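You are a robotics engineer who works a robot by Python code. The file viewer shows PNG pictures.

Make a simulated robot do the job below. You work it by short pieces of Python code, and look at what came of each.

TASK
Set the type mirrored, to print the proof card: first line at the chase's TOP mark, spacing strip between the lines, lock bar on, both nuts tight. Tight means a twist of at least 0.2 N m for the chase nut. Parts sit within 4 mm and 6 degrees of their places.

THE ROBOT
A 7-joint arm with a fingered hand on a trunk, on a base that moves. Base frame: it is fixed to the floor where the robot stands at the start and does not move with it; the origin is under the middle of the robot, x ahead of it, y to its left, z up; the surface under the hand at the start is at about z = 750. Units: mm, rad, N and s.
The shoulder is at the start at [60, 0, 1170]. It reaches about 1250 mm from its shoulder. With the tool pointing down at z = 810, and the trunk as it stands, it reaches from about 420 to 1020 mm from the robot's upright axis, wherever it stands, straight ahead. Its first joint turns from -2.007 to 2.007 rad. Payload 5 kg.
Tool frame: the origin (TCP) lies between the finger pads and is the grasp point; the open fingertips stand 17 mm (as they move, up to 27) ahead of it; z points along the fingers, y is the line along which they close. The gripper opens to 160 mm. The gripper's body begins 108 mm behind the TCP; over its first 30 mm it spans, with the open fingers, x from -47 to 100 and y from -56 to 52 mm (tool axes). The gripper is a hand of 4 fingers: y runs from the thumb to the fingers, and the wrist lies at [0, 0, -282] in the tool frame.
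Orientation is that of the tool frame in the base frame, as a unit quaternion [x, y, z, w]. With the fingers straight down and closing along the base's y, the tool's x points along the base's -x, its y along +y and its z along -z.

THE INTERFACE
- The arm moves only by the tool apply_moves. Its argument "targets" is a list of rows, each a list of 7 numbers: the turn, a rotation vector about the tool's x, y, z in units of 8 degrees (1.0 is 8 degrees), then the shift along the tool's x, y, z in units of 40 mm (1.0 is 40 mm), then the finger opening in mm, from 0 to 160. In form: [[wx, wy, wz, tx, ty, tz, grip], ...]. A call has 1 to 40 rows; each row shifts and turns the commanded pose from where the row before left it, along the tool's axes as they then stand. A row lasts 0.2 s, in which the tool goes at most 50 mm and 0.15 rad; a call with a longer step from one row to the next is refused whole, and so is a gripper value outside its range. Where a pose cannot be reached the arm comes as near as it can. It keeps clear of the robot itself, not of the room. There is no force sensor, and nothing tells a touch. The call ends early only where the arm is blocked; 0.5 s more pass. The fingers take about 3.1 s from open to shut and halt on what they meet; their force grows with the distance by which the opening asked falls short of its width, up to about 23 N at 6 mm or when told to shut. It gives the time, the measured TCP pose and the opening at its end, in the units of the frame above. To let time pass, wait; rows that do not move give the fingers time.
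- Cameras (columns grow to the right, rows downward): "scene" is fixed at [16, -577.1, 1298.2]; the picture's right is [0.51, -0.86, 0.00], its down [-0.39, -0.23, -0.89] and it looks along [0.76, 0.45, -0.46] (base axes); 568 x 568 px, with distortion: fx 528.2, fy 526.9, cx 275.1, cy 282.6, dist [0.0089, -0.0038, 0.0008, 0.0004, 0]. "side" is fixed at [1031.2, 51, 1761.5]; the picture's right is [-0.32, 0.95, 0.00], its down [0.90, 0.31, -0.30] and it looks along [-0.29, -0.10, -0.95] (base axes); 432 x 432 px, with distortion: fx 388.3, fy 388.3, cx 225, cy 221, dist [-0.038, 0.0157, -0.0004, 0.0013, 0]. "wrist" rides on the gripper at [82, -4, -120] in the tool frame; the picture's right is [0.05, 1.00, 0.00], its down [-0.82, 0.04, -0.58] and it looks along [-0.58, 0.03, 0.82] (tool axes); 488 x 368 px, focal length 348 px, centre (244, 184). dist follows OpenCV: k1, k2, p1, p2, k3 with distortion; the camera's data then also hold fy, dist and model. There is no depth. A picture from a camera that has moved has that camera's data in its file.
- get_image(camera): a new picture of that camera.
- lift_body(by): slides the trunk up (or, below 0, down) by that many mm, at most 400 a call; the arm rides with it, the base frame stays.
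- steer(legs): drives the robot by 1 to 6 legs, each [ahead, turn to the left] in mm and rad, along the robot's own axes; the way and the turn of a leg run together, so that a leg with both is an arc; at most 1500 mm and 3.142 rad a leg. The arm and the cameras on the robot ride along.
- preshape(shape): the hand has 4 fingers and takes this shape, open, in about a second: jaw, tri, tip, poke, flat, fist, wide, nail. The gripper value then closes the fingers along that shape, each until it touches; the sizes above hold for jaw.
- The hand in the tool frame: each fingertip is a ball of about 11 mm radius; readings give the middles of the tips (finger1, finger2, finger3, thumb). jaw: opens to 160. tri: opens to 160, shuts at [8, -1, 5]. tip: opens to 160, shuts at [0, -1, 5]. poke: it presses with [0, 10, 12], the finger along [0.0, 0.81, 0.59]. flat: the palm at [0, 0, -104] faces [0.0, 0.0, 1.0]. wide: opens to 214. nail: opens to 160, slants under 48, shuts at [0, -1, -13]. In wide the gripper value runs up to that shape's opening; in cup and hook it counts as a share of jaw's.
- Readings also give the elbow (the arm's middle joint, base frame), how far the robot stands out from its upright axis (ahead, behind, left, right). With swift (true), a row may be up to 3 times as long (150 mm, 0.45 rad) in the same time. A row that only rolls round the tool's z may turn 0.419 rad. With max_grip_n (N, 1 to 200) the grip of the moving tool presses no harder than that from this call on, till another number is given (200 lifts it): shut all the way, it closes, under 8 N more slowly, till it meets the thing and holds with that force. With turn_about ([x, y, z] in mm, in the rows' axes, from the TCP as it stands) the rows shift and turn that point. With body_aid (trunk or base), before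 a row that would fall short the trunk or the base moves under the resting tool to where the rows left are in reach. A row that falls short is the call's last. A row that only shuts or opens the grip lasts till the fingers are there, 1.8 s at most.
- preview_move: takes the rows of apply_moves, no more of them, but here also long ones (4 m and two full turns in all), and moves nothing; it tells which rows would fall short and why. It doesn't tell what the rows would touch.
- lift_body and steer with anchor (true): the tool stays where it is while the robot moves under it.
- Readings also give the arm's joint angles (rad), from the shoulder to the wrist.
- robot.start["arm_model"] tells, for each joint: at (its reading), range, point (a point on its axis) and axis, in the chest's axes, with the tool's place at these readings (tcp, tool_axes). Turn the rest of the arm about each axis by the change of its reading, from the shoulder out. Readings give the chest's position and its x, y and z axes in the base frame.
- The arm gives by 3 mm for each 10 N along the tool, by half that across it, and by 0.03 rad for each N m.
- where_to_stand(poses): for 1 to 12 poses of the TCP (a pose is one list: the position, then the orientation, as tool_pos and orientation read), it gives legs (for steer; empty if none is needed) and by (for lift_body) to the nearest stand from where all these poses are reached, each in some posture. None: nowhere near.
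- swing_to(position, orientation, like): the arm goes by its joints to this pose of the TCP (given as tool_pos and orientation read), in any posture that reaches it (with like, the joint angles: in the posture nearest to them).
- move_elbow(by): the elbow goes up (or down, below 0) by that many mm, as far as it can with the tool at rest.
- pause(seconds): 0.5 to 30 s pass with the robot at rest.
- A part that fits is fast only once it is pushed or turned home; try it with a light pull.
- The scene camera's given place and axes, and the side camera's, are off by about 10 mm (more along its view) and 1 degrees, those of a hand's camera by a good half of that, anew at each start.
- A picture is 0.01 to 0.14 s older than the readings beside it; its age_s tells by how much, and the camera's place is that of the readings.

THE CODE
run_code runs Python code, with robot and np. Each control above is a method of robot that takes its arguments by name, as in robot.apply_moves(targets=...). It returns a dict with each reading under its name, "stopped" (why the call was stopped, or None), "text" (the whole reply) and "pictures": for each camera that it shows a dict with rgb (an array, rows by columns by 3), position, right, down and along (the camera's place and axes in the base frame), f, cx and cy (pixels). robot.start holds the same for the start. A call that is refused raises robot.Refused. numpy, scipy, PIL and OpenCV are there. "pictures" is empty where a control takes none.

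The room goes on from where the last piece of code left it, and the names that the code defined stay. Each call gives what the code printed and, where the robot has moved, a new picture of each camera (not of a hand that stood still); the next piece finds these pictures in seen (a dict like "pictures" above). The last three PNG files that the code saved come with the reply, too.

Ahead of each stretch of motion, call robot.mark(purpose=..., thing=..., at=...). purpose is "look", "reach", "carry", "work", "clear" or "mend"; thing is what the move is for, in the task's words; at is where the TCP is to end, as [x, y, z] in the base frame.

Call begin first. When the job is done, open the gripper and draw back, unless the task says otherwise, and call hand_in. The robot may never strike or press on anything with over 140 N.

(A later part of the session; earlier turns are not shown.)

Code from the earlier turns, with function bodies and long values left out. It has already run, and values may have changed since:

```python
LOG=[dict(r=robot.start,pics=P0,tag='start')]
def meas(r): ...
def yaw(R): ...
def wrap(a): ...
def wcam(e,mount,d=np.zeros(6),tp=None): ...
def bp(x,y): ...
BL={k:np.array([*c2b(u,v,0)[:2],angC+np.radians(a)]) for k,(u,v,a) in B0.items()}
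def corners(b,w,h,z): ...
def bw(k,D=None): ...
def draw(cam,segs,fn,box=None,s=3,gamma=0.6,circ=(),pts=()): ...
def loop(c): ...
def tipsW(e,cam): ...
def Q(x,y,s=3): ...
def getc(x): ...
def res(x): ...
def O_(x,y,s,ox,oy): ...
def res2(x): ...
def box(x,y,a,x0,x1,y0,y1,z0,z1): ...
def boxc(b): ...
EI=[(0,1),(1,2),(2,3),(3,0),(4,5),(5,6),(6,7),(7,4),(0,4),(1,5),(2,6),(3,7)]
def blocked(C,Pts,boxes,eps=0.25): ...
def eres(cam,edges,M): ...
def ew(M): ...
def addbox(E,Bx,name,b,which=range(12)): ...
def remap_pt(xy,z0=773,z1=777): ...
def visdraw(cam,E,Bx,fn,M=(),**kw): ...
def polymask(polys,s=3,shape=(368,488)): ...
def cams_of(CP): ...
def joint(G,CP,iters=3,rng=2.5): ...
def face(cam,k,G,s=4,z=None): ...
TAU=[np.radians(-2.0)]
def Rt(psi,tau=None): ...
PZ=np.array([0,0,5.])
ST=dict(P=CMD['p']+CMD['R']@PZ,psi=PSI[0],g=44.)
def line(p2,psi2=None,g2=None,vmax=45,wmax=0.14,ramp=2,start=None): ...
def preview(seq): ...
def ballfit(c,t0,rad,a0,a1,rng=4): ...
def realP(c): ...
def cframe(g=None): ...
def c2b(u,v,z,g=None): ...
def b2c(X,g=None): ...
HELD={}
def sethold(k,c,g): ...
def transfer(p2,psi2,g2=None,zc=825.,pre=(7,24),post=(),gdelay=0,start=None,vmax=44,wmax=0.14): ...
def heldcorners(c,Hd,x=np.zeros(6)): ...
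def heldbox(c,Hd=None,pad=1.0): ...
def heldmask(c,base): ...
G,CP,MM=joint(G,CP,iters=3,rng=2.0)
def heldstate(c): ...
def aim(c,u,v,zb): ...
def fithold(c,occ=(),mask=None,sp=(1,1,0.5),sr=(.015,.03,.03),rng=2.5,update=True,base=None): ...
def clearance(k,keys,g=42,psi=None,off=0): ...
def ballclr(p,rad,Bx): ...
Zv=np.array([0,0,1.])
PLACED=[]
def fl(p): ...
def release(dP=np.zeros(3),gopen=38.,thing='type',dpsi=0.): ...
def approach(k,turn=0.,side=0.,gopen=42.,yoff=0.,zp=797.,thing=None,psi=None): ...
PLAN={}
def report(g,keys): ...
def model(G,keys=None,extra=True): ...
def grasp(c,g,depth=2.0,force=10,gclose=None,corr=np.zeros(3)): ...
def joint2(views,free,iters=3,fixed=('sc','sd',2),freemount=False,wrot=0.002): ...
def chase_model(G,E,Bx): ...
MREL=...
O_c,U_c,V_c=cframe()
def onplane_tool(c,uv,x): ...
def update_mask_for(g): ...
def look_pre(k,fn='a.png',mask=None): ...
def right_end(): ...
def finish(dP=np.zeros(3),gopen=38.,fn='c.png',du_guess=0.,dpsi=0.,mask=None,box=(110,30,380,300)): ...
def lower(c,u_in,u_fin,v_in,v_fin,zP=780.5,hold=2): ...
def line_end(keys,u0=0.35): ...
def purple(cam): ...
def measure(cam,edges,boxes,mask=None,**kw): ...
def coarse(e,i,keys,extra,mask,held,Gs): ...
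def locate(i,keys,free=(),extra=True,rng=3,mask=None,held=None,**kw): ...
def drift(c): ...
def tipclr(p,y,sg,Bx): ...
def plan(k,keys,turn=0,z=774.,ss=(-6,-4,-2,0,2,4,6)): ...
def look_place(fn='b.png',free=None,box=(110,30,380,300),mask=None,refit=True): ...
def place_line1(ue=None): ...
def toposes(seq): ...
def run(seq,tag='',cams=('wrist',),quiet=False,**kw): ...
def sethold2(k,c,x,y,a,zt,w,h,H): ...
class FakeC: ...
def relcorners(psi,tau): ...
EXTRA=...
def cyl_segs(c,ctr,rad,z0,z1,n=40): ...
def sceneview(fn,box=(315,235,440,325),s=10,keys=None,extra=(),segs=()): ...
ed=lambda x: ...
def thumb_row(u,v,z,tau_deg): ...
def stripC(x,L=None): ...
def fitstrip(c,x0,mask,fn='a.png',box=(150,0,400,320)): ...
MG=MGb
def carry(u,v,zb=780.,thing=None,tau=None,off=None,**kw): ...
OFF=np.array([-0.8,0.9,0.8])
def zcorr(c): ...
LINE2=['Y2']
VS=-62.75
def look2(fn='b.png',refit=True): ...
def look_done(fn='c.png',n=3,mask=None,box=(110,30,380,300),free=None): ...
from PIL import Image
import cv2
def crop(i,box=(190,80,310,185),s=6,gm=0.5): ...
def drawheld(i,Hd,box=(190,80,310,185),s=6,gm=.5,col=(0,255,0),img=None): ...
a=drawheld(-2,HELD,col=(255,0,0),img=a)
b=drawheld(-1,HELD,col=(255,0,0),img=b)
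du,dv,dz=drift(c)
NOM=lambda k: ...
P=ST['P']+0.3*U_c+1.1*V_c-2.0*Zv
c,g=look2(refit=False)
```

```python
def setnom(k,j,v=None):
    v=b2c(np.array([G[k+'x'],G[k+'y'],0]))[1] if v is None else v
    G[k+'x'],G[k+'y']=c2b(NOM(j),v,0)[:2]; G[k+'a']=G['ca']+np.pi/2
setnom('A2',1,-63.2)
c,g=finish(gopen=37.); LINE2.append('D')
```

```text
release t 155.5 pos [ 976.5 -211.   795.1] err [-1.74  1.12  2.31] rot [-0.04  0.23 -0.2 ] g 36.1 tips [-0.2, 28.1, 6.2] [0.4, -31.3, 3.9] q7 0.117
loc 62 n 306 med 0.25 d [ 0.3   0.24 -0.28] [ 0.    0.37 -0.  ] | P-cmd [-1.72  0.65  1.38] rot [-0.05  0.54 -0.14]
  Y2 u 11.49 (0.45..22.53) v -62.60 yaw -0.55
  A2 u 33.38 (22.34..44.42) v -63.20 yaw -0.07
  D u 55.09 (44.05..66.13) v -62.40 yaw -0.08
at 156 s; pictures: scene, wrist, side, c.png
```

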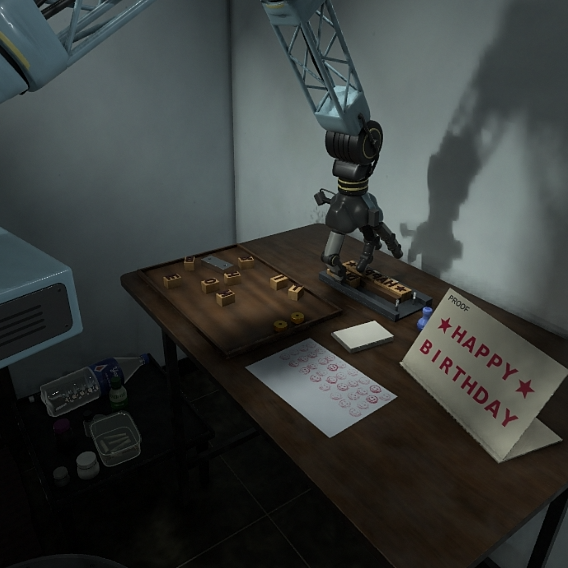

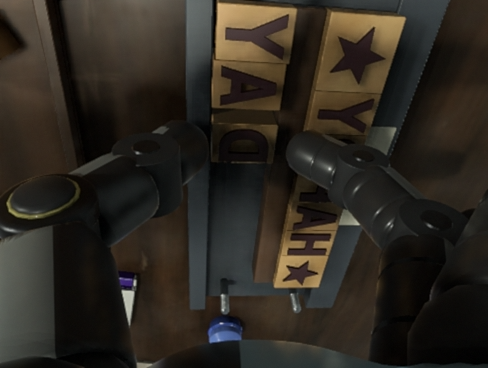

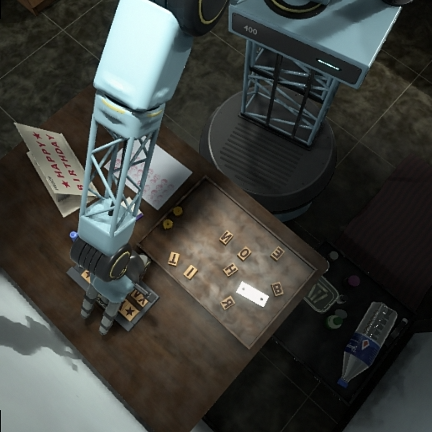

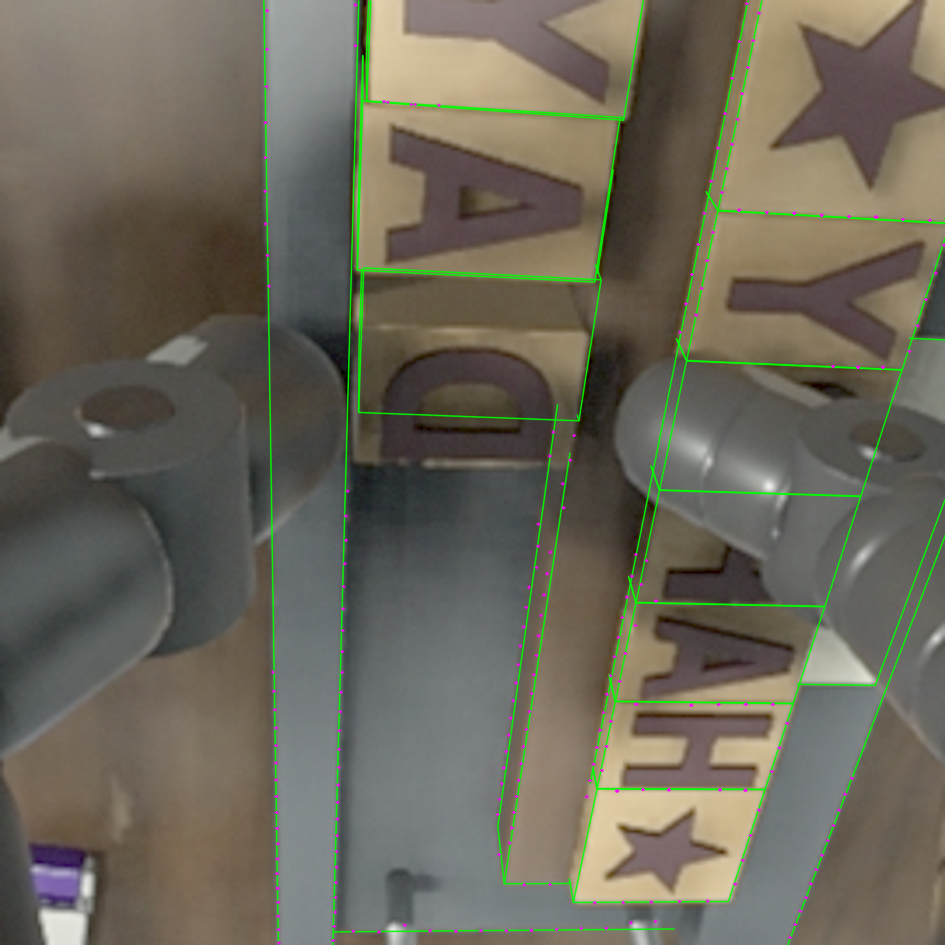

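```python
G['Dx'],G['Dy']=c2b(63.,-62.6,0)[:2]
c,g=look_done('c.png',box=(110,30,380,300))
```

```text
loc 62 n 321 med 0.25 d [ 0.31  0.26 -0.3 ] [-0.01  0.37 -0.01] | P-cmd [-1.71  0.66  1.36] rot [-0.07  0.54 -0.15]
  Y2 u 11.59 (0.55..22.63) v -62.60 yaw -0.01
  A2 u 33.51 (22.47..44.55) v -63.20 yaw 0.21
  D u 63.20 (52.16..74.24) v -62.60 yaw 0.90
at 156 s; pictures: c.png
```

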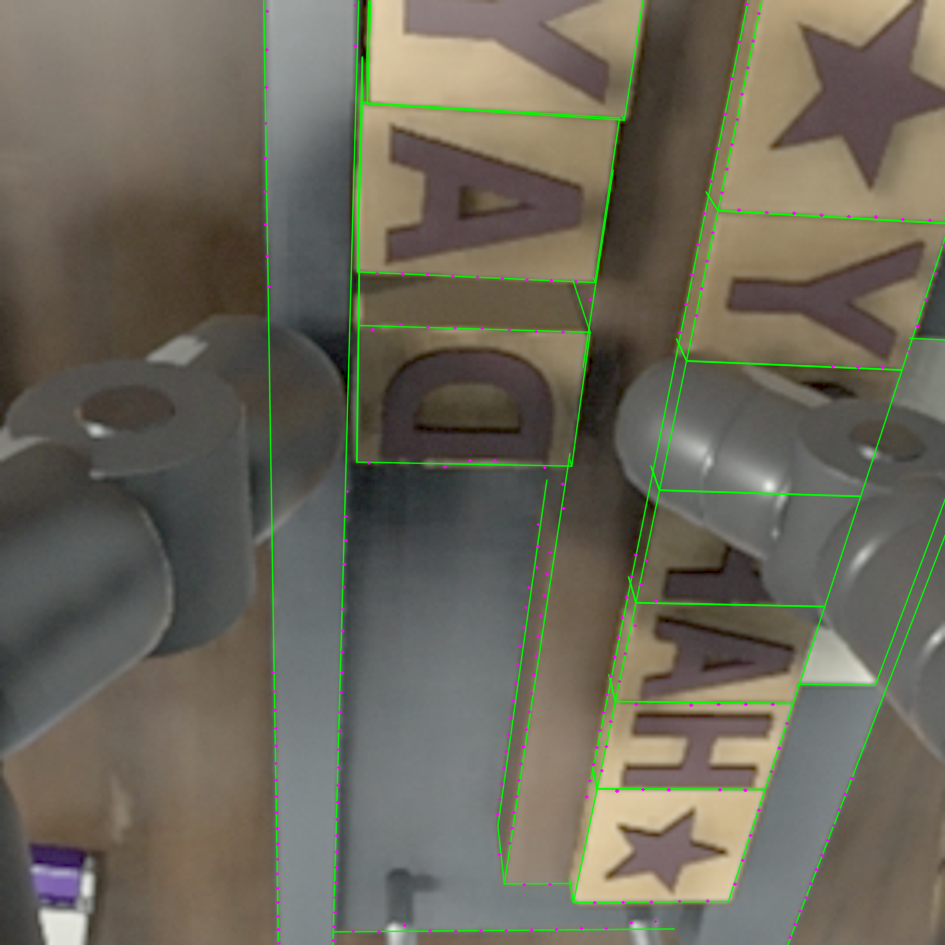

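```python
left=[q for q in BL if q not in PLACED]
for k in ['O','N','E','R']: print(k,round(G[k+'x'],1),round(G[k+'y'],1),round(np.degrees(G[k+'a']),1))
for turn in (0,np.pi,np.pi/2,-np.pi/2):
    for z in (774,775.5):
        print(round(np.degrees(turn)),z,plan('H1',left,turn,z=z,ss=(-6,-3,0,3,6)))
print([ (i,e['tag']) for i,e in enumerate(LOG)])
```

```text
O 802.4 36.9 -26.0
N 776.2 -22.0 -21.9
E 775.1 119.2 -23.9
R 937.3 34.5 140.1
0 774 [(-6, [0.5, 0.5, 5.0, 5.0]), (-3, [0.25, -0.5, 5.0, 5.0]), (0, [0.25, -0.9, 5.0, 5.0]), (3, [0.25, -1.2, 5.0, 5.0]), (6, [0.25, -1.6, 5.0, 5.0])]
0 775.5 [(-6, [1.0, 1.0, 5.0, 5.0]), (-3, [0.5, 0.3, 5.0, 5.0]), (0, [0.25, 0.0, 5.0, 5.0]), (3, [0.25, -0.4, 5.0, 5.0]), (6, [0.25, -0.8, 5.0, 5.0])]
180 774 [(-6, [5.0, 5.0, 0.25, -3.5]), (-3, [5.0, 5.0, 0.25, -3.1]), (0, [5.0, 5.0, 0.25, -2.7]), (3, [5.0, 5.0, 0.25, -2.2]), (6, [5.0, 5.0, 0.25, -1.0])]
180 775.5 [(-6, [5.0, 5.0, 0.25, -2.9]), (-3, [5.0, 5.0, 0.25, -2.5]), (0, [5.0, 5.0, 0.25, -2.0]), (3, [5.0, 5.0, 0.25, -1.5]), (6, [5.0, 5.0, 0.25, -0.4])]
90 774 [(-6, [5.0, 5.0, 2.75, 2.7]), (-3, [5.0, 5.0, 3.0, 2.8]), (0, [5.0, 5.0, 3.5, 3.3]), (3, [5.0, 5.0, 4.0, 4.0]), (6, [5.0, 5.0, 4.75, 4.6])]
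90 775.5 [(-6, [5.0, 5.0, 3.0, 3.0]), (-3, [5.0, 5.0, 3.25, 3.2]), (0, [5.0, 5.0, 3.75, 3.7]), (3, [5.0, 5.0, 4.5, 4.3]), (6, [5.0, 5.0, 5.0, 5.0])]
-90 774 [(-6, [5.0, 5.0, 5.0, 5.0]), (-3, [5.0, 5.0, 5.0, 5.0]), (0, [4.75, 4.8, 5.0, 5.0]), (3, [4.25, 4.2, 5.0, 5.0]), (6, [4.0, 4.0, 5.0, 5.0])]
-90 775.5 [(-6, [5.0, 5.0, 5.0, 5.0]), (-3, [5.0, 5.0, 5.0, 5.0]), (0, [5.0, 5.0, 5.0, 5.0]), (3, [4.75, 4.8, 5.0, 5.0]), (6, [4.5, 4.5, 5.0, 5.0])]
[(0, 'start'), (1, 'steer'), (2, 'preshape'), (3, 'hover star'), (4, 'pre S2'), (5, 'grip S2'), (6, 'hover place S2'), (7, 'low S2'), (8, 'release'), (9, 'pre Y1'), (10, 'grip Y1'), (11, 'hover Y1'), (12, 'low Y1'), (13, 'release'), (14, 'pre P1'), (15, 'grip P1'), (16, 'hover P1'), (17, 'low P1'), (18, 'release'), (19, 'pre P2'), (20, 'grip P2'), (21, 'hover P2'), (22, 'low P2'), (23, 'release'), (24, 'pre A1'), (25, 'grip A1'), (26, 'hover A1'), (27, 'low A1'), (28, 'release'), (29, 'pre H2'), (30, 'grip H2'), (31, 'hover H2'), (32, 'low H2'), (33, 'release'), (34, 'pre S1'), (35, 'grip S1'), (36, 'hover S1'), (37, 'low S1'), (38, 'release'), (39, 'pre strip'), (40, 'grip strip'), (41, 'hover strip'), (42, 'low strip'), (43, 'release'), (44, 'push strip 1'), (45, 'push strip 2'), (46, 'push strip 3'), (47, 'pre Y2'), (48, 'grip Y2'), (49, 'hover Y2'), (50, 'low Y2'), (51, 'release'), (52, 'pre A2'), (53, 'grip A2'), (54, 'hover A2'), (55, 'low A2'), (56, 'release'), (57, 'pre D'), (58, 'grip D'), (59, 'hover D'), (60, 'low D'), (61, 'low D'), (62, 'release')]
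at 156 s; pictures: none, as the robot has not moved
```

```python
def approach(k,turn=0.,side=0.,gopen=42.,yoff=0.,zp=797.,thing=None,psi=None,hold=1):
    psi=(G[k+'a']+turn) if psi is None else psi
    y=np.array([np.cos(psi),np.sin(psi),0]); x=np.array([-y[1],y[0],0])
    T=np.array([G[k+'x'],G[k+'y'],0])+side*x+yoff*y
    robot.mark(purpose='reach',thing=thing or 'type (%s)'%('star' if k[0]=='S' else k[0]),at=fl(T+[0,0,778]))
    seq=transfer(T+[0,0,zp]-OFF,psi,gopen,zc=820,pre=(8,26)); seq+=[seq[-1]]*hold
    pv=preview(seq[:40]); 
    if not pv.startswith('every'): print(pv); raise Exception('reach')
    PLAN.update(k=k,turn=psi-G[k+'a'],side=side,yoff=yoff)
    return run(seq,'pre '+k)
r=approach('H1',side=-1.,gopen=38.,yoff=-2.0); c,g=look_pre('H1',mask=MREL); print(r['joint angles'], r['fingertips'])
```

```text
pre H1 t 161.2 pos [857.8  15.3 802.7] err [-0.2   1.16  1.52] rot [ 0.01  0.02 -0.18] g 38.0 tips [0.0, 28.7, 6.3] [-0.1, -32.4, 3.9] q7 -1.831
loc 63 n 164 med 0.18 d [-0.22 -0.72  0.87] [ 0.02  0.01 -0.05] | P-cmd [-0.87  0.23  1.99] rot [ 0.07  0.02 -0.2 ]
  moved by [0.03, 0.1] -0.97
[0.265, 0.97, 0.674, 1.847, -0.815, 0.702, -1.831] [[29.7, 124.0, -14.4], [0.0, 28.7, 6.3], [-30.7, 125.3, -15.0], [-0.1, -32.4, 3.9]]
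at 161 s; pictures: scene, wrist, side, a.png
```

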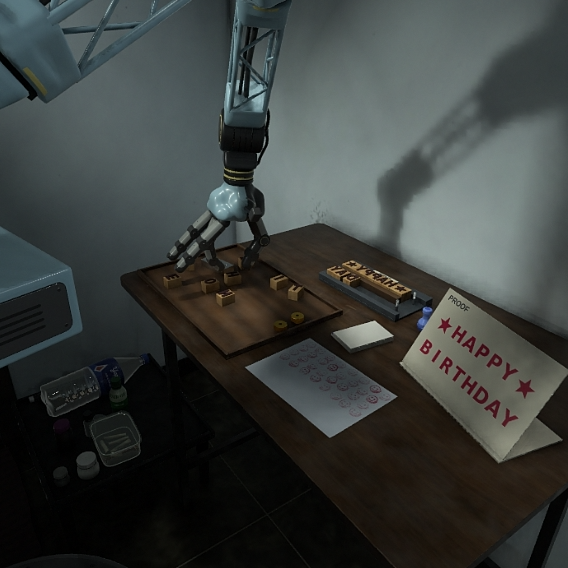

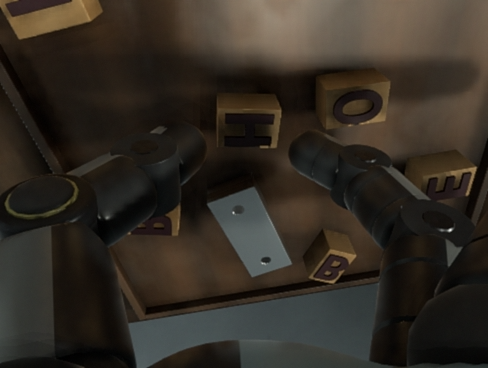

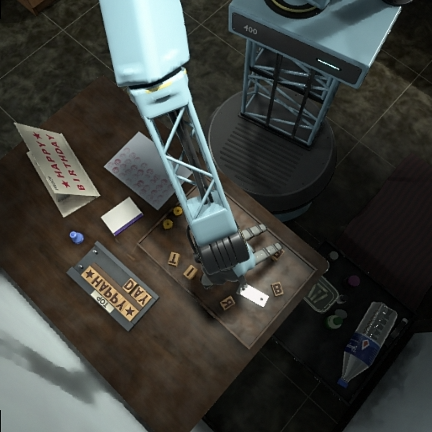

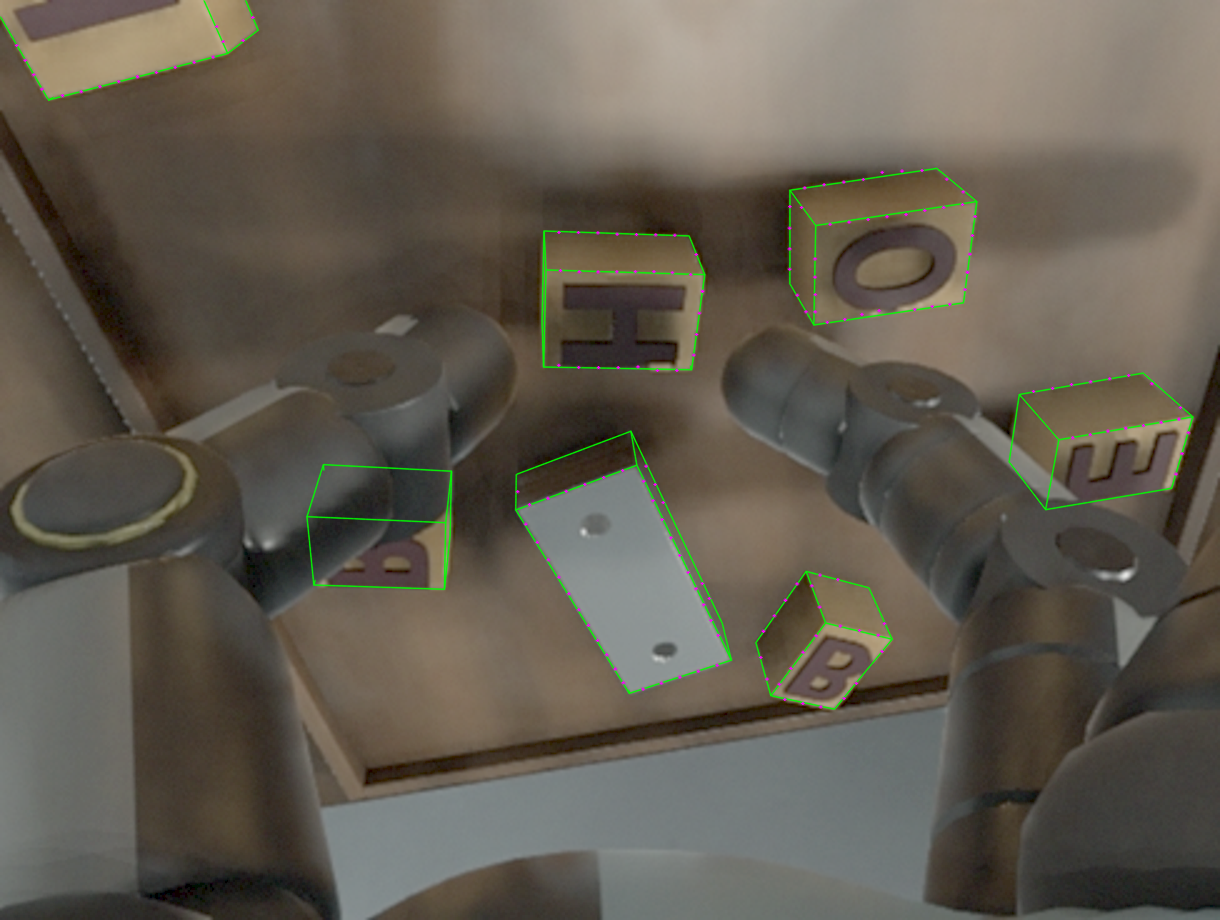

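```python
left=[q for q in BL if q not in PLACED]
for z in (779,778,777,776,775): print(z,plan('H1',left,0,z=z,ss=(-3,-1,0)))
_,Bx=model(G,['O'],[]); print(Bx)
```

```text
779 [(-3, [1.75, 1.8, 5.0, 5.0]), (-1, [1.5, 1.5, 5.0, 5.0]), (0, [1.5, 1.4, 5.0, 5.0])]
778 [(-3, [1.5, 1.4, 5.0, 5.0]), (-1, [1.25, 1.1, 5.0, 5.0]), (0, [1.0, 1.0, 5.0, 5.0])]
777 [(-3, [1.0, 1.0, 5.0, 5.0]), (-1, [0.75, 0.8, 5.0, 5.0]), (0, [0.75, 0.7, 5.0, 5.0])]
776 [(-3, [0.75, 0.7, 5.0, 5.0]), (-1, [0.5, 0.4, 5.0, 5.0]), (0, [0.5, 0.3, 5.0, 5.0])]
775 [(-3, [0.5, 0.4, 5.0, 5.0]), (-1, [0.25, 0.1, 5.0, 5.0]), (0, [0.25, -0.0, 5.0, 5.0])]
[(np.float64(802.2860159330658), np.float64(36.89035458911092), np.float64(-2.0205520732859137), np.float64(-11.04003406180376), np.float64(11.04003406180376), np.float64(-16.02290132761963), np.float64(16.02290132761963), np.float64(755.0111340418118), np.float64(775.6930364089142)), (np.float64(1057.0222683418779), np.float64(-179.40911128739674), np.float64(-1.9582578387905483), np.float64(-11.56340051467613), np.float64(215.20956370180832), 0, np.float64(21.62692029456768), 751.2, np.float64(767.6063345936012)), (np.float64(1057.0222683418779), np.float64(-179.40911128739674), np.float64(-1.9582578387905483), np.float64(-11.56340051467613), np.float64(215.20956370180832), np.float64(-91.59808946680346), np.float64(-79.99871524231283), 751.2, np.float64(767.6063345936012)), (np.float64(1057.0222683418779), np.float64(-179.40911128739674), np.float64(-1.9582578387905483), np.float64(-11.56340051467613), 0, np.float64(-80.99871524231283), 1, 751.2, np.float64(767.6063345936012)), (np.float64(1057.0222683418779), np.float64(-179.40911128739674), np.float64(-1.9582578387905483), -1, np.float64(215.20956370180832), np.float64(-80.99871524231283), 1, 751.2, np.float64(755.6041014440179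))]
at 161 s; pictures: none, as the robot has not moved
```

```python
def grasp2(c,g,depth=2.2,force=10,fgap=1.2,zstop=777.0,gmid=33.5,corr=np.zeros(3)):
    k=PLAN['k']
    for q in 'xya': G[k+q]=g[k+q]
    psi_t=G[k+'a']+PLAN['turn']; dpsi=wrap(psi_t-yaw(c.tool[1])); y=np.array([np.cos(psi_t),np.sin(psi_t),0]); x=np.array([-y[1],y[0],0])
    fy=LOG[-1]['r']['fingertips'][1][1]; yoff=G['h']/2+10+fgap-fy; print('yoff',yoff)
    off=realP(c)-ST['P']; tgt=np.array([G[k+'x'],G[k+'y'],G['zt']-depth])+PLAN['side']*x+yoff*y-off+corr; psi=ST['psi']+dpsi; g0=ST['g']
    mid=tgt+Zv*(zstop-(G['zt']-depth)); dz=ST['P'][2]-mid[2]
    seq=[(mid+Zv*dz*f,psi,g0) for f in (0.75,0.36,0.08,0)]
    seq+=[(mid*.6+tgt*.4,psi,gmid),(tgt,psi,gmid),(tgt,psi,gmid),(tgt,psi,G['h']-8)]
    r=run(seq,'grip '+k,max_grip_n=force)
    i=len(LOG)-1; keys=[q for q in BL if q not in PLACED]
    G[k+'x'],G[k+'y']=np.array([G[k+'x'],G[k+'y']])+(yoff-0.5)*y[:2]
    c,g=locate(i,keys,[k+q for q in 'xya'],mask=MG,extra=EXTRA,rng=4)
    print('  pushed by',[round(float(g[k+q]-G[k+q]),2) for q in 'xy'],round(np.degrees(g[k+'a']-G[k+'a']),2),' depth',round(G['zt']-realP(c)[2],2))
    sethold(k,c,g); HELD['0']=dict(HELD); return r,c,g
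r,c,g=grasp2(c,g); print(r['grip_width'], r['fingertips'])
Image.fromarray(drawheld(-1,HELD)).save('d.png')
```

```text
yoff -1.4770986723803716
grip H1 t 163.4 pos [857.8  16.9 777.6] err [0.13 1.72 1.11] rot [ 0.09  0.09 -0.18] g 29.2 tips [-0.2, 23.1, 6.3] [0.2, -27.1, 4.0] q7 -1.808
loc 64 n 169 med 0.29 d [-0.17 -0.24  1.11] [0.08 0.1  0.14] | P-cmd [-0.78  0.55  2.76] rot [0.16 0.11 0.1 ]
  pushed by [0.13, -0.35] 1.24  depth 1.42
in hand: top centre [ 1.51 -0.8   3.5 ]
29.2 [[29.9, 109.6, -3.1], [-0.2, 23.1, 6.3], [-29.9, 110.1, -3.7], [0.2, -27.1, 4.0]]
at 163 s; pictures: scene, wrist, side, d.png
```

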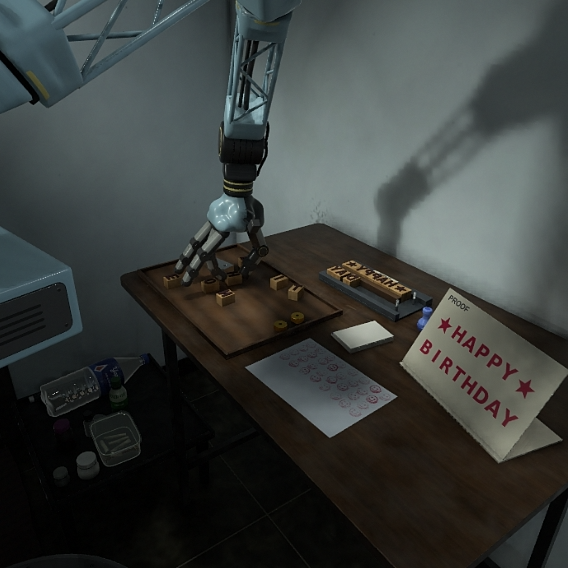

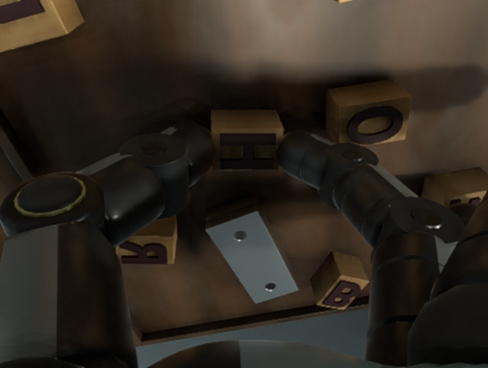

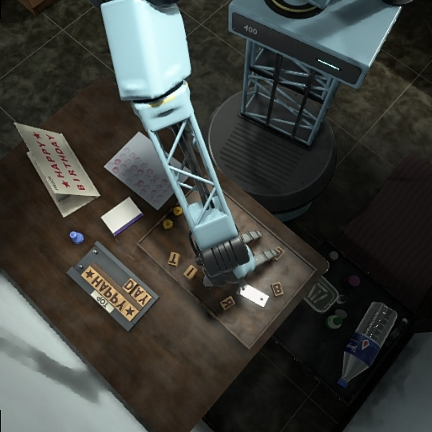

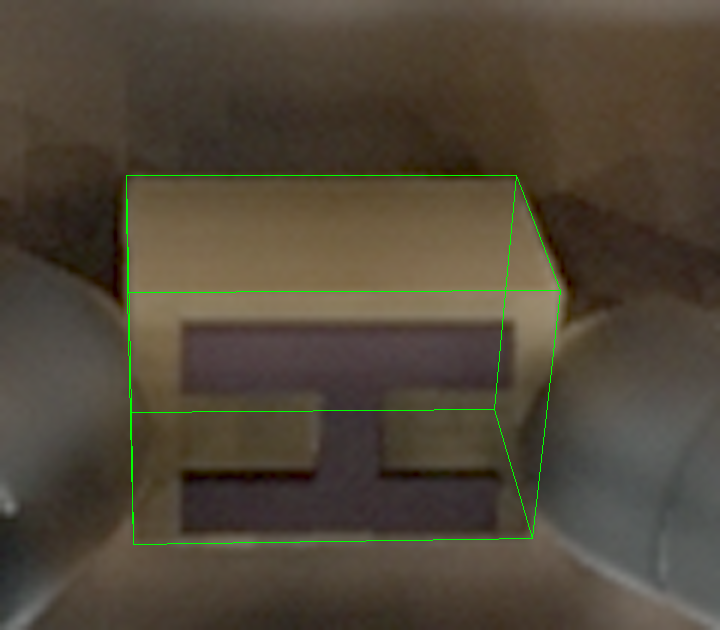

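```python
r=carry(74.3+12.5,VS-0.3,zb=780.); print(r['grip_width'],r['joint angles']); c,g=look2()
a=drawheld(-1,HELD['0']); a=drawheld(-1,HELD,col=(255,0,0),img=a); Image.fromarray(np.hstack([crop(-2),a])).save('d.png')
```

```text
hover H1 t 169.5 pos [ 967.5 -237.2  805.6] err [-0.55  0.68  1.17] rot [-0.12  0.06  0.05] g 29.3 tips [-0.2, 23.1, 6.3] [0.2, -27.1, 4.0] q7 0.12
29.3 [0.061, 0.937, -0.026, 1.567, 0.014, 0.55, 0.12]
loc 65 n 298 med 0.19 d [ 0.02 -0.03  0.42] [-0.06  0.15  0.08] | P-cmd [-1.29 -0.21  1.25] rot [-0.16  0.16  0.13]
hold n 41 med 0.14 shift [-0.34 -0.12  0.16] rot [0.7  0.43 0.82]
held: mid [ 87.18 -62.14 791.62] bottom z 781.28 yaw -0.65 lean [0.14 0.35] u range 75.90 98.47 v range -78.45 -45.82
  D u 63.56 (52.52..74.60) v -62.94 yaw 0.69
  pinch z 800.70
  bottom v -78.45..-46.16  u 75.90..98.33 z 781.28 | finger z 801.38 thumb z 799.37 | strip v -39.18 yaw -0.03
at 170 s; pictures: scene, wrist, side, b.png, d.png
```

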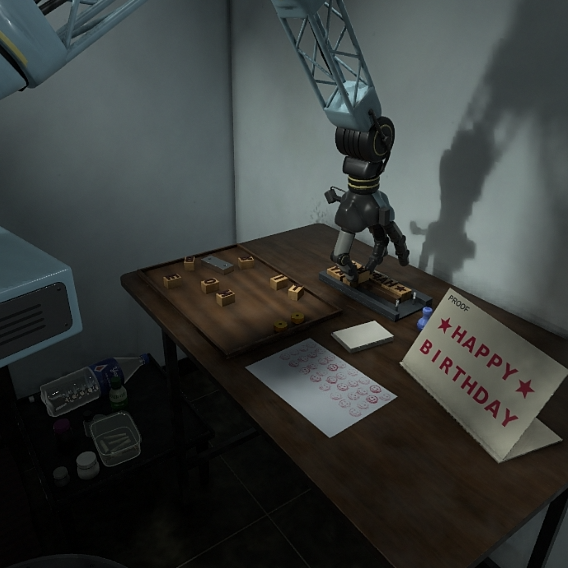

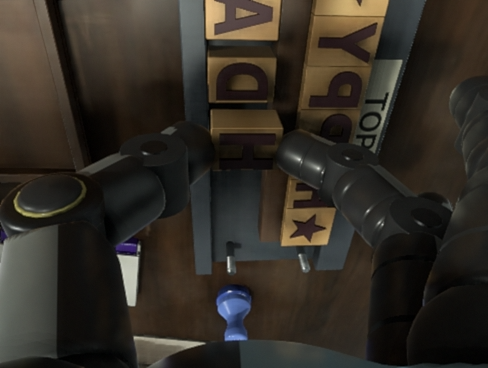

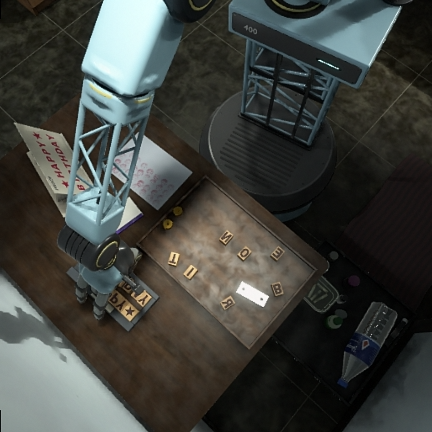

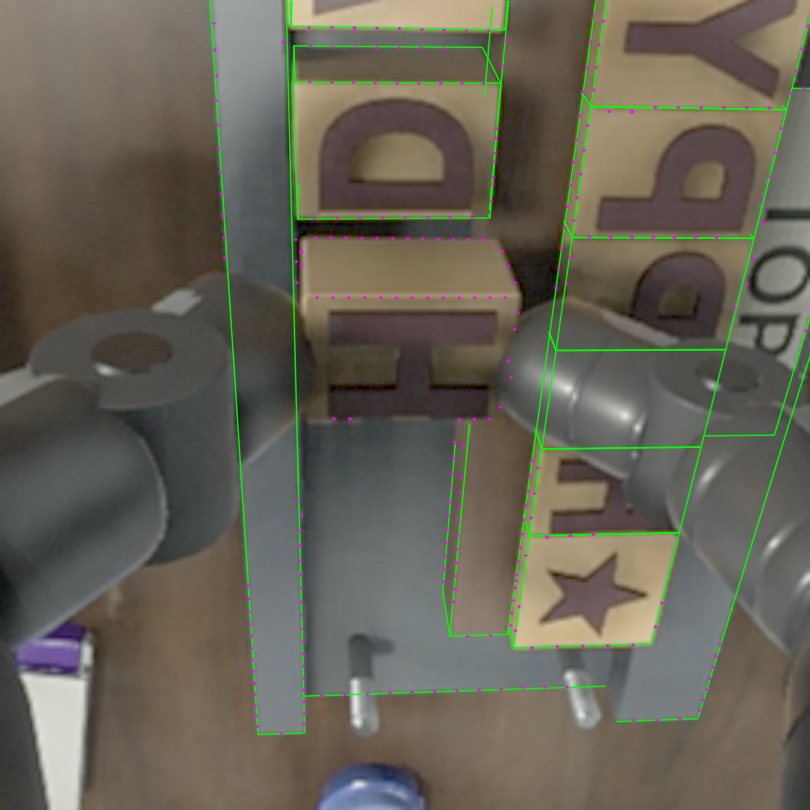

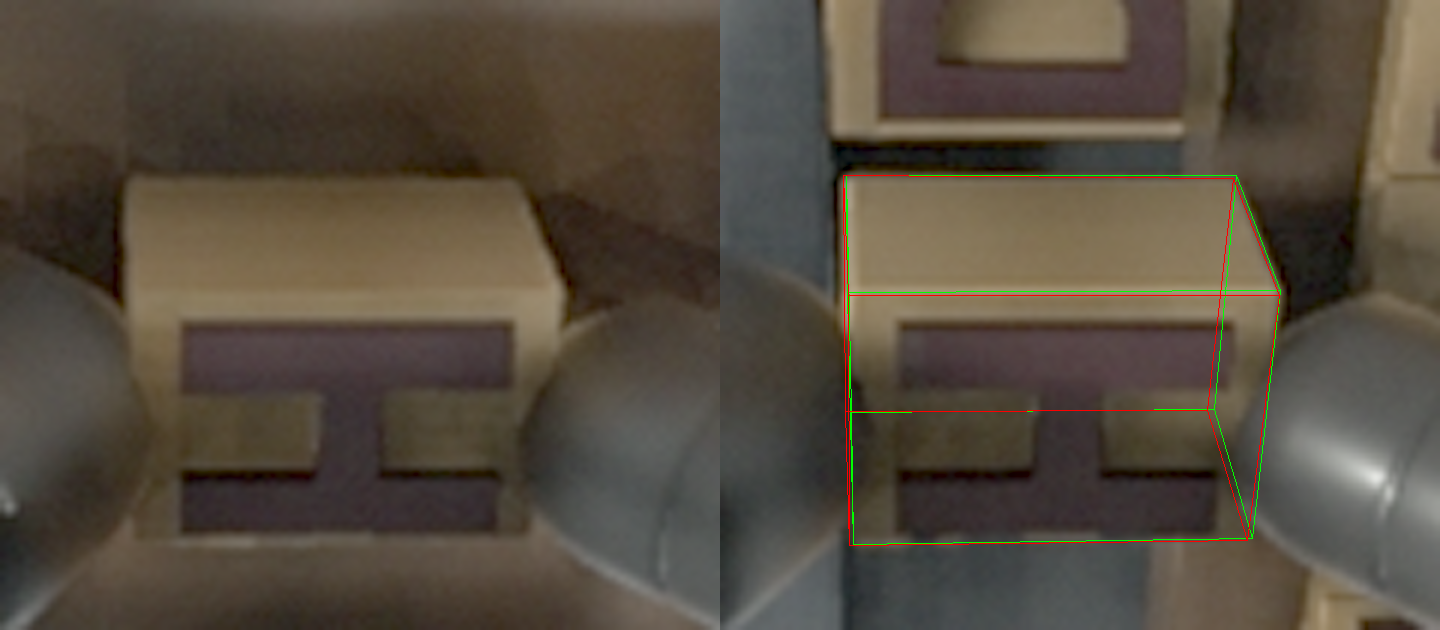

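```python
def lower(c,u_in,u_fin,v_in,v_fin,zP=780.5,hold=2):
    m,zb,a=heldstate(c); O,U,V=cframe(); dz=zP-realP(c)[2]; psi=ST['psi']-a
    P1=ST['P']+(u_in-m[0])*U+(v_in-m[1])*V; P2=P1+(u_fin-u_in)*U+(v_fin-v_in)*V+Zv*dz; g0=ST['g']
    seq=[(P1+Zv*dz*f,psi,g0) for f in (0.1,0.45,0.8,1.0)]
    d=np.linalg.norm(P2-seq[-1][0]); Pa=seq[-1][0]
    if d>.1:
        n=int(np.ceil(d/3.5)); seq+=[(Pa+(P2-Pa)*(j+1)/n,psi,g0) for j in range(n)]
    seq+=[seq[-1]]*hold
    return run(seq,'low '+HELD['k'])
r=lower(c,87.3,NOM(3)+0.3,-62.85+0.4,-62.85+0.5,zP=790.0,hold=3)
setnom('D',2,-62.9); c,g=look2(refit=False)
```

```text
held: mid [ 87.18 -62.14 791.62] bottom z 781.28 yaw -0.65 lean [0.14 0.35] u range 75.90 98.47 v range -78.45 -45.82
low H1 t 171.6 pos [ 970.6 -229.9  796.1] err [-0.71 -0.55  2.36] rot [-0.08 -0.02 -0.03] g 29.4 tips [-0.2, 23.1, 6.3] [0.2, -27.1, 4.0] q7 0.124
loc 66 n 282 med 0.17 d [ 0.65 -0.24  0.3 ] [-0.06  0.15  0.02] | P-cmd [-0.54 -0.64  1.86] rot [-0.17  0.16 -0.02]
hold n 22 med 0.32 shift [ 0.45 -0.58  0.07] rot [-0.33  2.39  3.12]
held: mid [ 78.18 -61.51 781.53] bottom z 771.19 yaw -0.15 lean [0.13 0.35] u range 67.03 89.32 v range -77.73 -45.28
  D u 55.45 (44.41..66.49) v -62.91 yaw 0.54
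  pinch z 790.61
  in-hand picture shift px 0.0 0.25 0.96
  bottom v -77.73..-45.63  u 67.03..89.19 z 771.19 | finger z 791.30 thumb z 789.29 | strip v -39.20 yaw -0.02
at 172 s; pictures: scene, wrist, side, b.png
```

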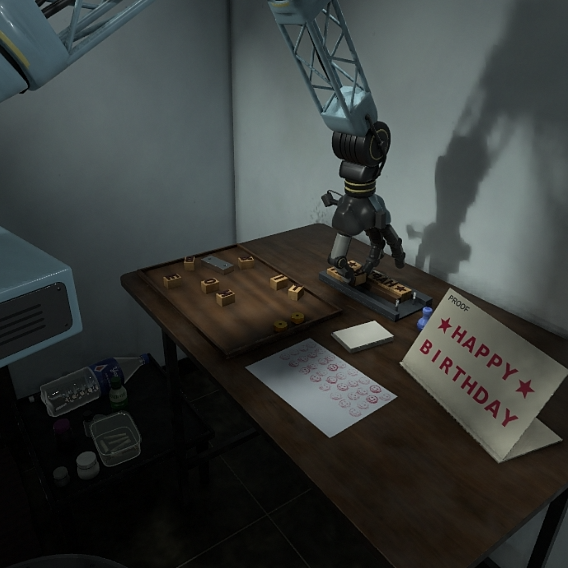

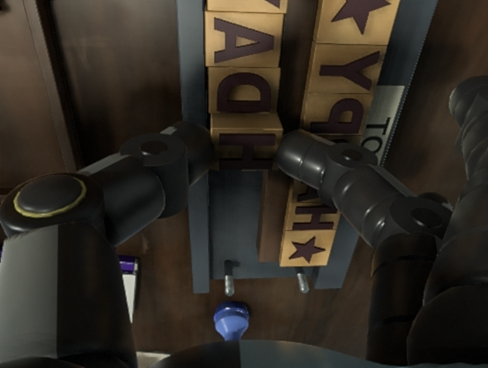

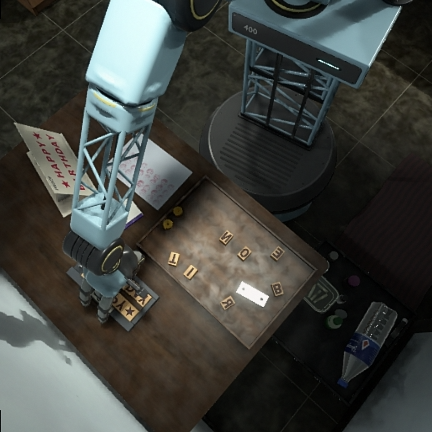

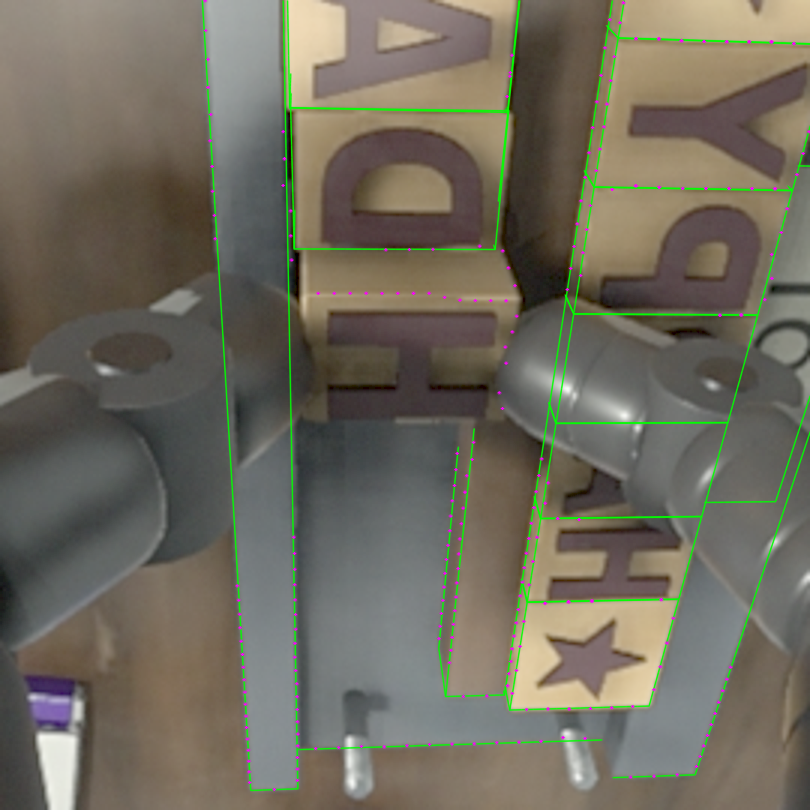

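```python
P1=ST['P']-1.2*V_c-0.1*U_c; P=P1-1.2*Zv
r=run([(P1,ST['psi'],ST['g'])]+[(P,ST['psi'],ST['g'])]*2,'low H1'); c,g=look2(refit=False)
```

```text
low H1 t 172.4 pos [ 969.8 -228.2  794.7] err [-0.43  0.6   2.16] rot [-0.08 -0.02 -0.03] g 29.4 tips [-0.2, 23.1, 6.3] [0.2, -27.1, 4.0] q7 0.124
loc 67 n 296 med 0.19 d [ 0.38 -0.77  0.24] [-0.04  0.21  0.  ] | P-cmd [-0.97 -0.66  1.42] rot [-0.12  0.2  -0.01]
hold n 26 med 0.06 shift [ 0.7  -0.24  0.08] rot [0.36 0.5  0.22]
held: mid [ 78.26 -63.11 779.9 ] bottom z 769.56 yaw -0.15 lean [0.14 0.37] u range 67.11 89.41 v range -79.34 -46.87
  D u 55.52 (44.48..66.56) v -62.90 yaw 0.02
  pinch z 788.98
  in-hand picture shift px 0.0 0.0 0.96
  bottom v -79.34..-47.24  u 67.11..89.27 z 769.56 | finger z 789.64 thumb z 787.68 | strip v -39.22 yaw -0.01
at 172 s; pictures: scene, wrist, side, b.png
```

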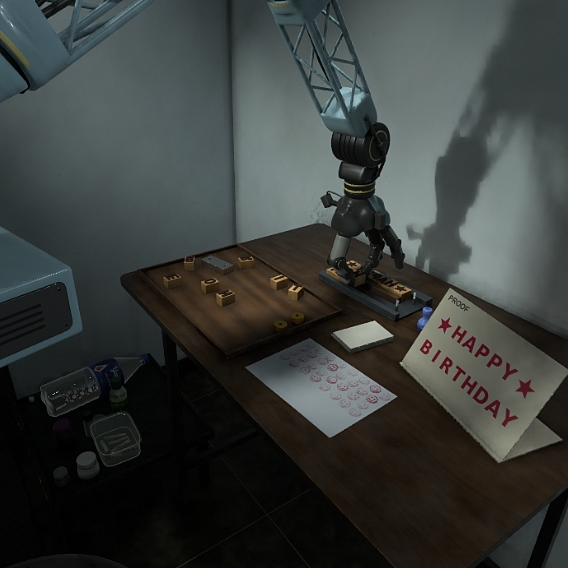

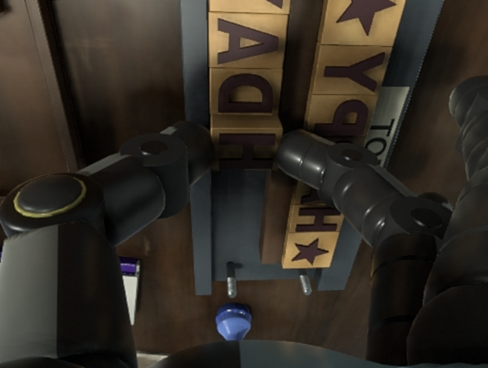

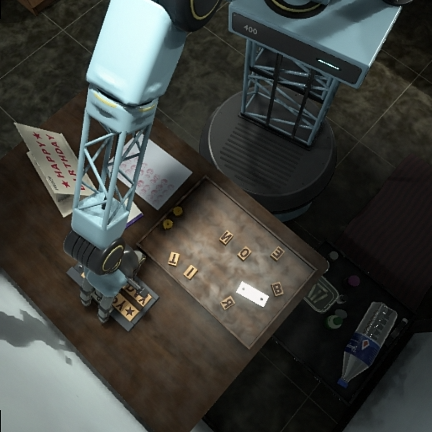

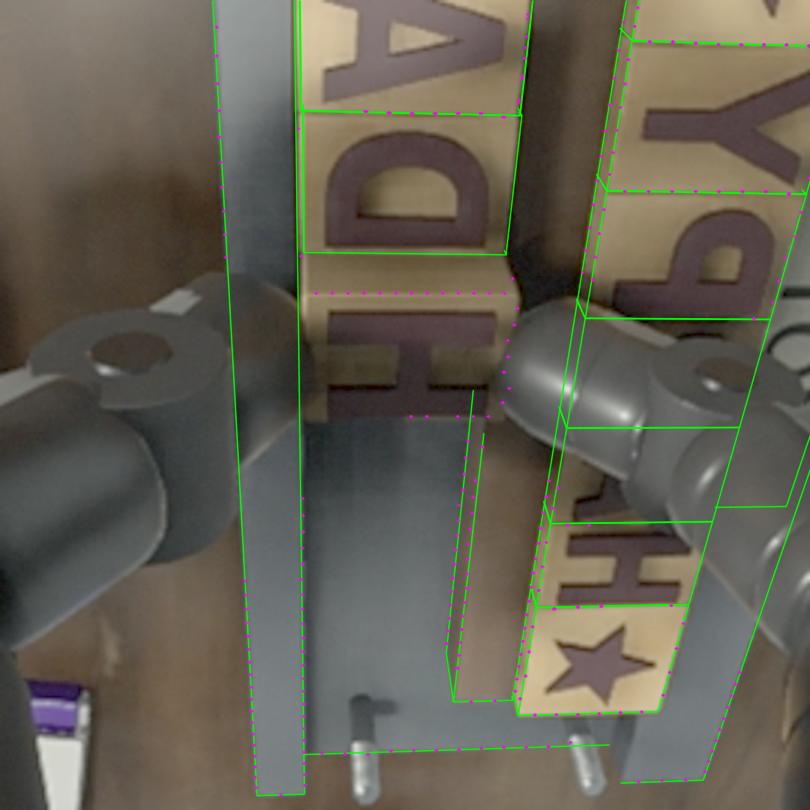

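```python
setnom('D',2,-62.9)
c,g=finish(dP=0.45*V_c,gopen=37.); LINE2.append('H1')
```

```text
release t 174.2 pos [ 969.9 -228.2  794.8] err [-0.75  0.77  2.26] rot [-0.08 -0.02 -0.03] g 36.6 tips [0.1, 27.5, 6.5] [-0.2, -30.9, 4.6] q7 0.124
loc 68 n 309 med 0.2 d [ 0.37 -0.74  0.31] [-0.01  0.33  0.04] | P-cmd [-1.2  -0.55  1.56] rot [-0.09  0.33  0.03]
  A2 u 33.46 (22.42..44.50) v -63.20 yaw 0.08
  D u 55.54 (44.50..66.58) v -63.16 yaw 0.05
  H1 u 78.69 (67.65..89.73) v -62.58 yaw 0.06
at 174 s; pictures: scene, wrist, side, c.png
```

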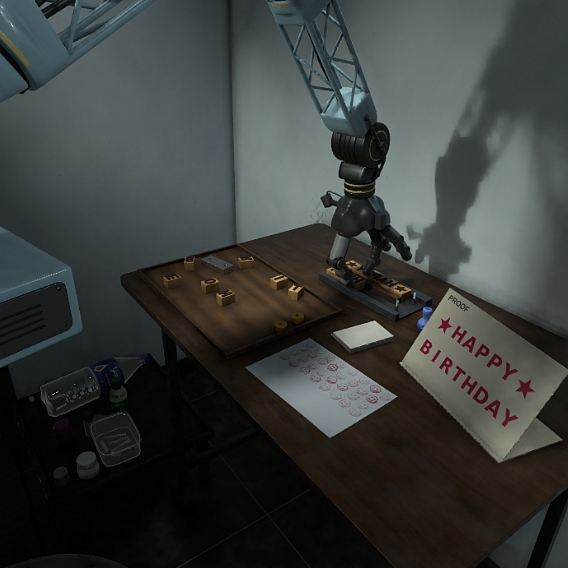

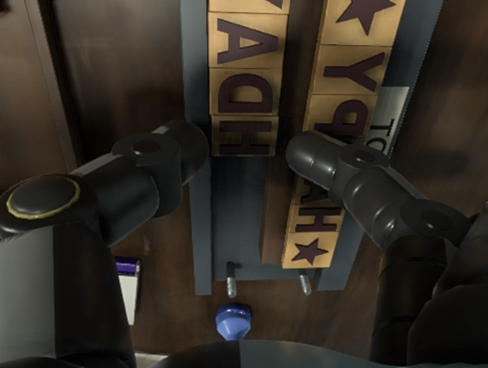

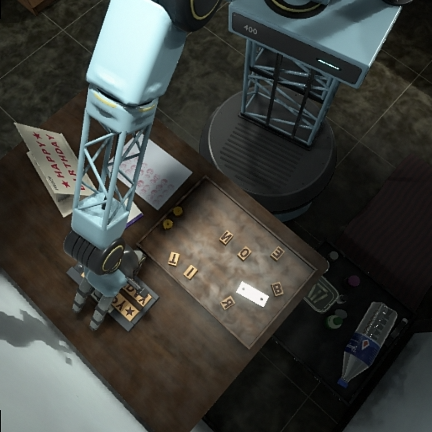

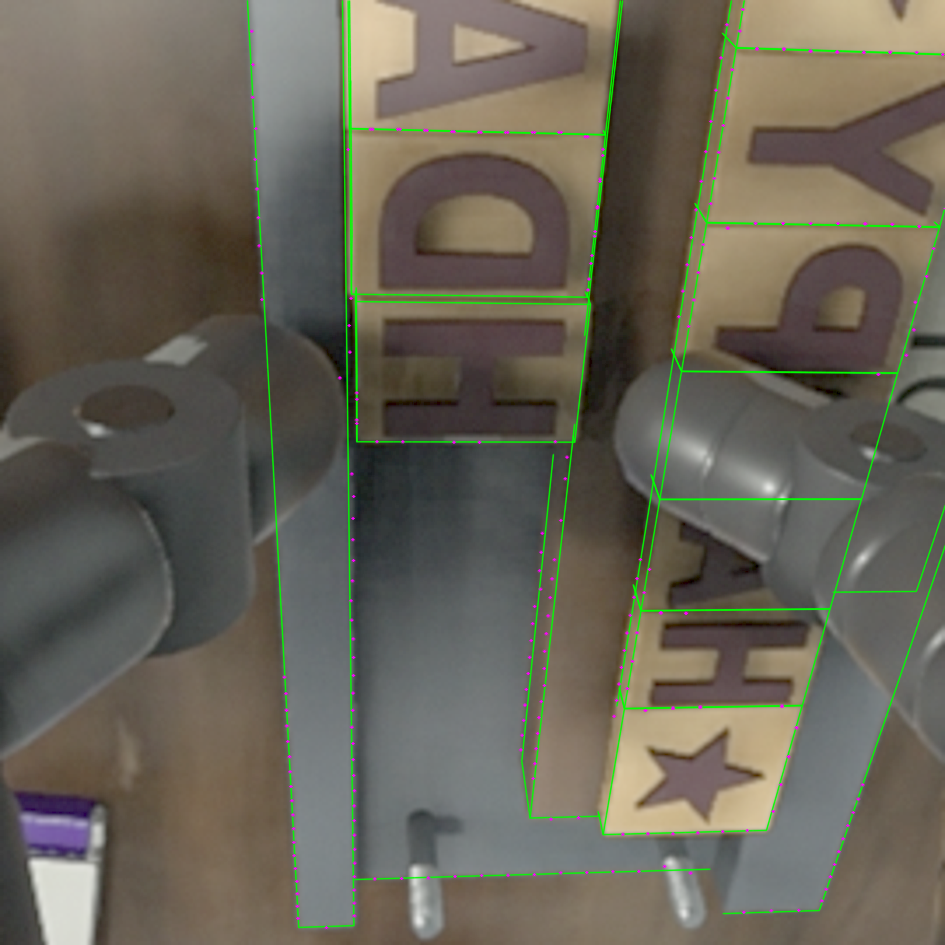

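```python
print(TAU,ST)
def spare(P,psi,tau,pts=((30,111,-4),(-30,111,-4),(30,105,-1),(-30,105,-1))):
    R=Rt(psi,tau); return np.array([P+R@(np.array(p,float)-PZ) for p in pts])
for k in ('T','I','R','B'):
    for tau in (-5,-7):
        X=spare(np.array([G[k+'x'],G[k+'y'],774.]),G[k+'a'],np.radians(tau)); print(k,tau,np.round(b2c(X),1).tolist())
```

```text
[np.float64(-0.08726646259971647)] {'P': array([ 971.05, -229.14,  787.55]), 'psi': np.float64(-0.3926762696114705), 'g': 37.0, 'tau': np.float64(-0.08726646259971647), 'tau_prev': np.float64(-0.09599310885968812)}
T -5 [[-45.5, -101.7, 792.6], [8.4, -75.4, 792.6], [-43.0, -106.8, 789.1], [10.9, -80.5, 789.1]]
T -7 [[-45.2, -102.3, 796.5], [8.7, -76.0, 796.5], [-42.8, -107.4, 792.8], [11.1, -81.0, 792.8]]
I -5 [[-63.0, -80.0, 792.6], [-3.1, -78.3, 792.6], [-62.9, -85.7, 789.1], [-2.9, -84.0, 789.1]]
I -7 [[-63.0, -80.7, 796.5], [-3.0, -79.0, 796.5], [-62.9, -86.3, 792.8], [-2.9, -84.6, 792.8]]
R -5 [[-157.7, -305.4, 792.6], [-214.8, -287.2, 792.6], [-155.9, -300.0, 789.1], [-213.1, -281.7, 789.1]]
R -7 [[-157.4, -304.7, 796.5], [-214.6, -286.5, 796.5], [-155.7, -299.4, 792.8], [-212.9, -281.2, 792.8]]
B -5 [[-335.5, -266.5, 792.6], [-303.1, -216.0, 792.6], [-330.7, -269.6, 789.1], [-298.3, -219.1, 789.1]]
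B -7 [[-334.9, -266.9, 796.5], [-302.5, -216.4, 796.5], [-330.2, -269.9, 792.8], [-297.8, -219.4, 792.8]]
at 174 s; pictures: none, as the robot has not moved
```

```python
def approach(k,turn=0.,side=0.,gopen=42.,yoff=0.,zp=797.,thing=None,psi=None,hold=1,tau=None):
    psi=(G[k+'a']+turn) if psi is None else psi
    y=np.array([np.cos(psi),np.sin(psi),0]); x=np.array([-y[1],y[0],0])
    T=np.array([G[k+'x'],G[k+'y'],0])+side*x+yoff*y
    robot.mark(purpose='reach',thing=thing or 'type (%s)'%('star' if k[0]=='S' else k[0]),at=fl(T+[0,0,778]))
    seq=transfer(T+[0,0,zp]-OFF,psi,gopen,zc=820,pre=(8,26)); n=len(seq); t0=ST['tau']; tau=t0 if tau is None else tau
    seq=[(a,b,c_,t0+(tau-t0)*np.clip((j-1)/(n-3),0,1)) for j,(a,b,c_) in enumerate(seq)]; seq+=[seq[-1]]*hold
    pv=preview(seq[:40]); 
    if not pv.startswith('every'): print(pv); raise Exception('reach')
    PLAN.update(k=k,turn=psi-G[k+'a'],side=side,yoff=yoff)
    r=run(seq,'pre '+k); TAU[0]=ST['tau']; return r
r=approach('T',side=0.,gopen=42.,tau=np.radians(-7),zp=798.); c,g=look_pre('T'); print(r['joint angles'], r['fingertips'])
```

```text
pre T t 176.2 pos [ 870.7 -135.   804.2] err [-2.03  2.05  2.04] rot [-0.22 -0.14 -0.2 ] g 41.5 tips [-0.2, 30.7, 6.0] [-0.4, -33.3, 4.1] q7 -0.138
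loc 69 n 117 med 0.09 d [0.32 0.18 0.89] [-0.05  0.12 -0.03] | P-cmd [-1.43  1.5   2.44] rot [-0.21  0.04 -0.15]
  moved by [1.92, 1.37] -0.44
[0.054, 0.798, 0.089, 1.936, -0.126, 0.291, -0.138] [[29.5, 123.9, -13.8], [-0.2, 30.7, 6.0], [-29.4, 124.3, -14.7], [-0.4, -33.3, 4.1]]
at 176 s; pictures: scene, wrist, side, a.png
```

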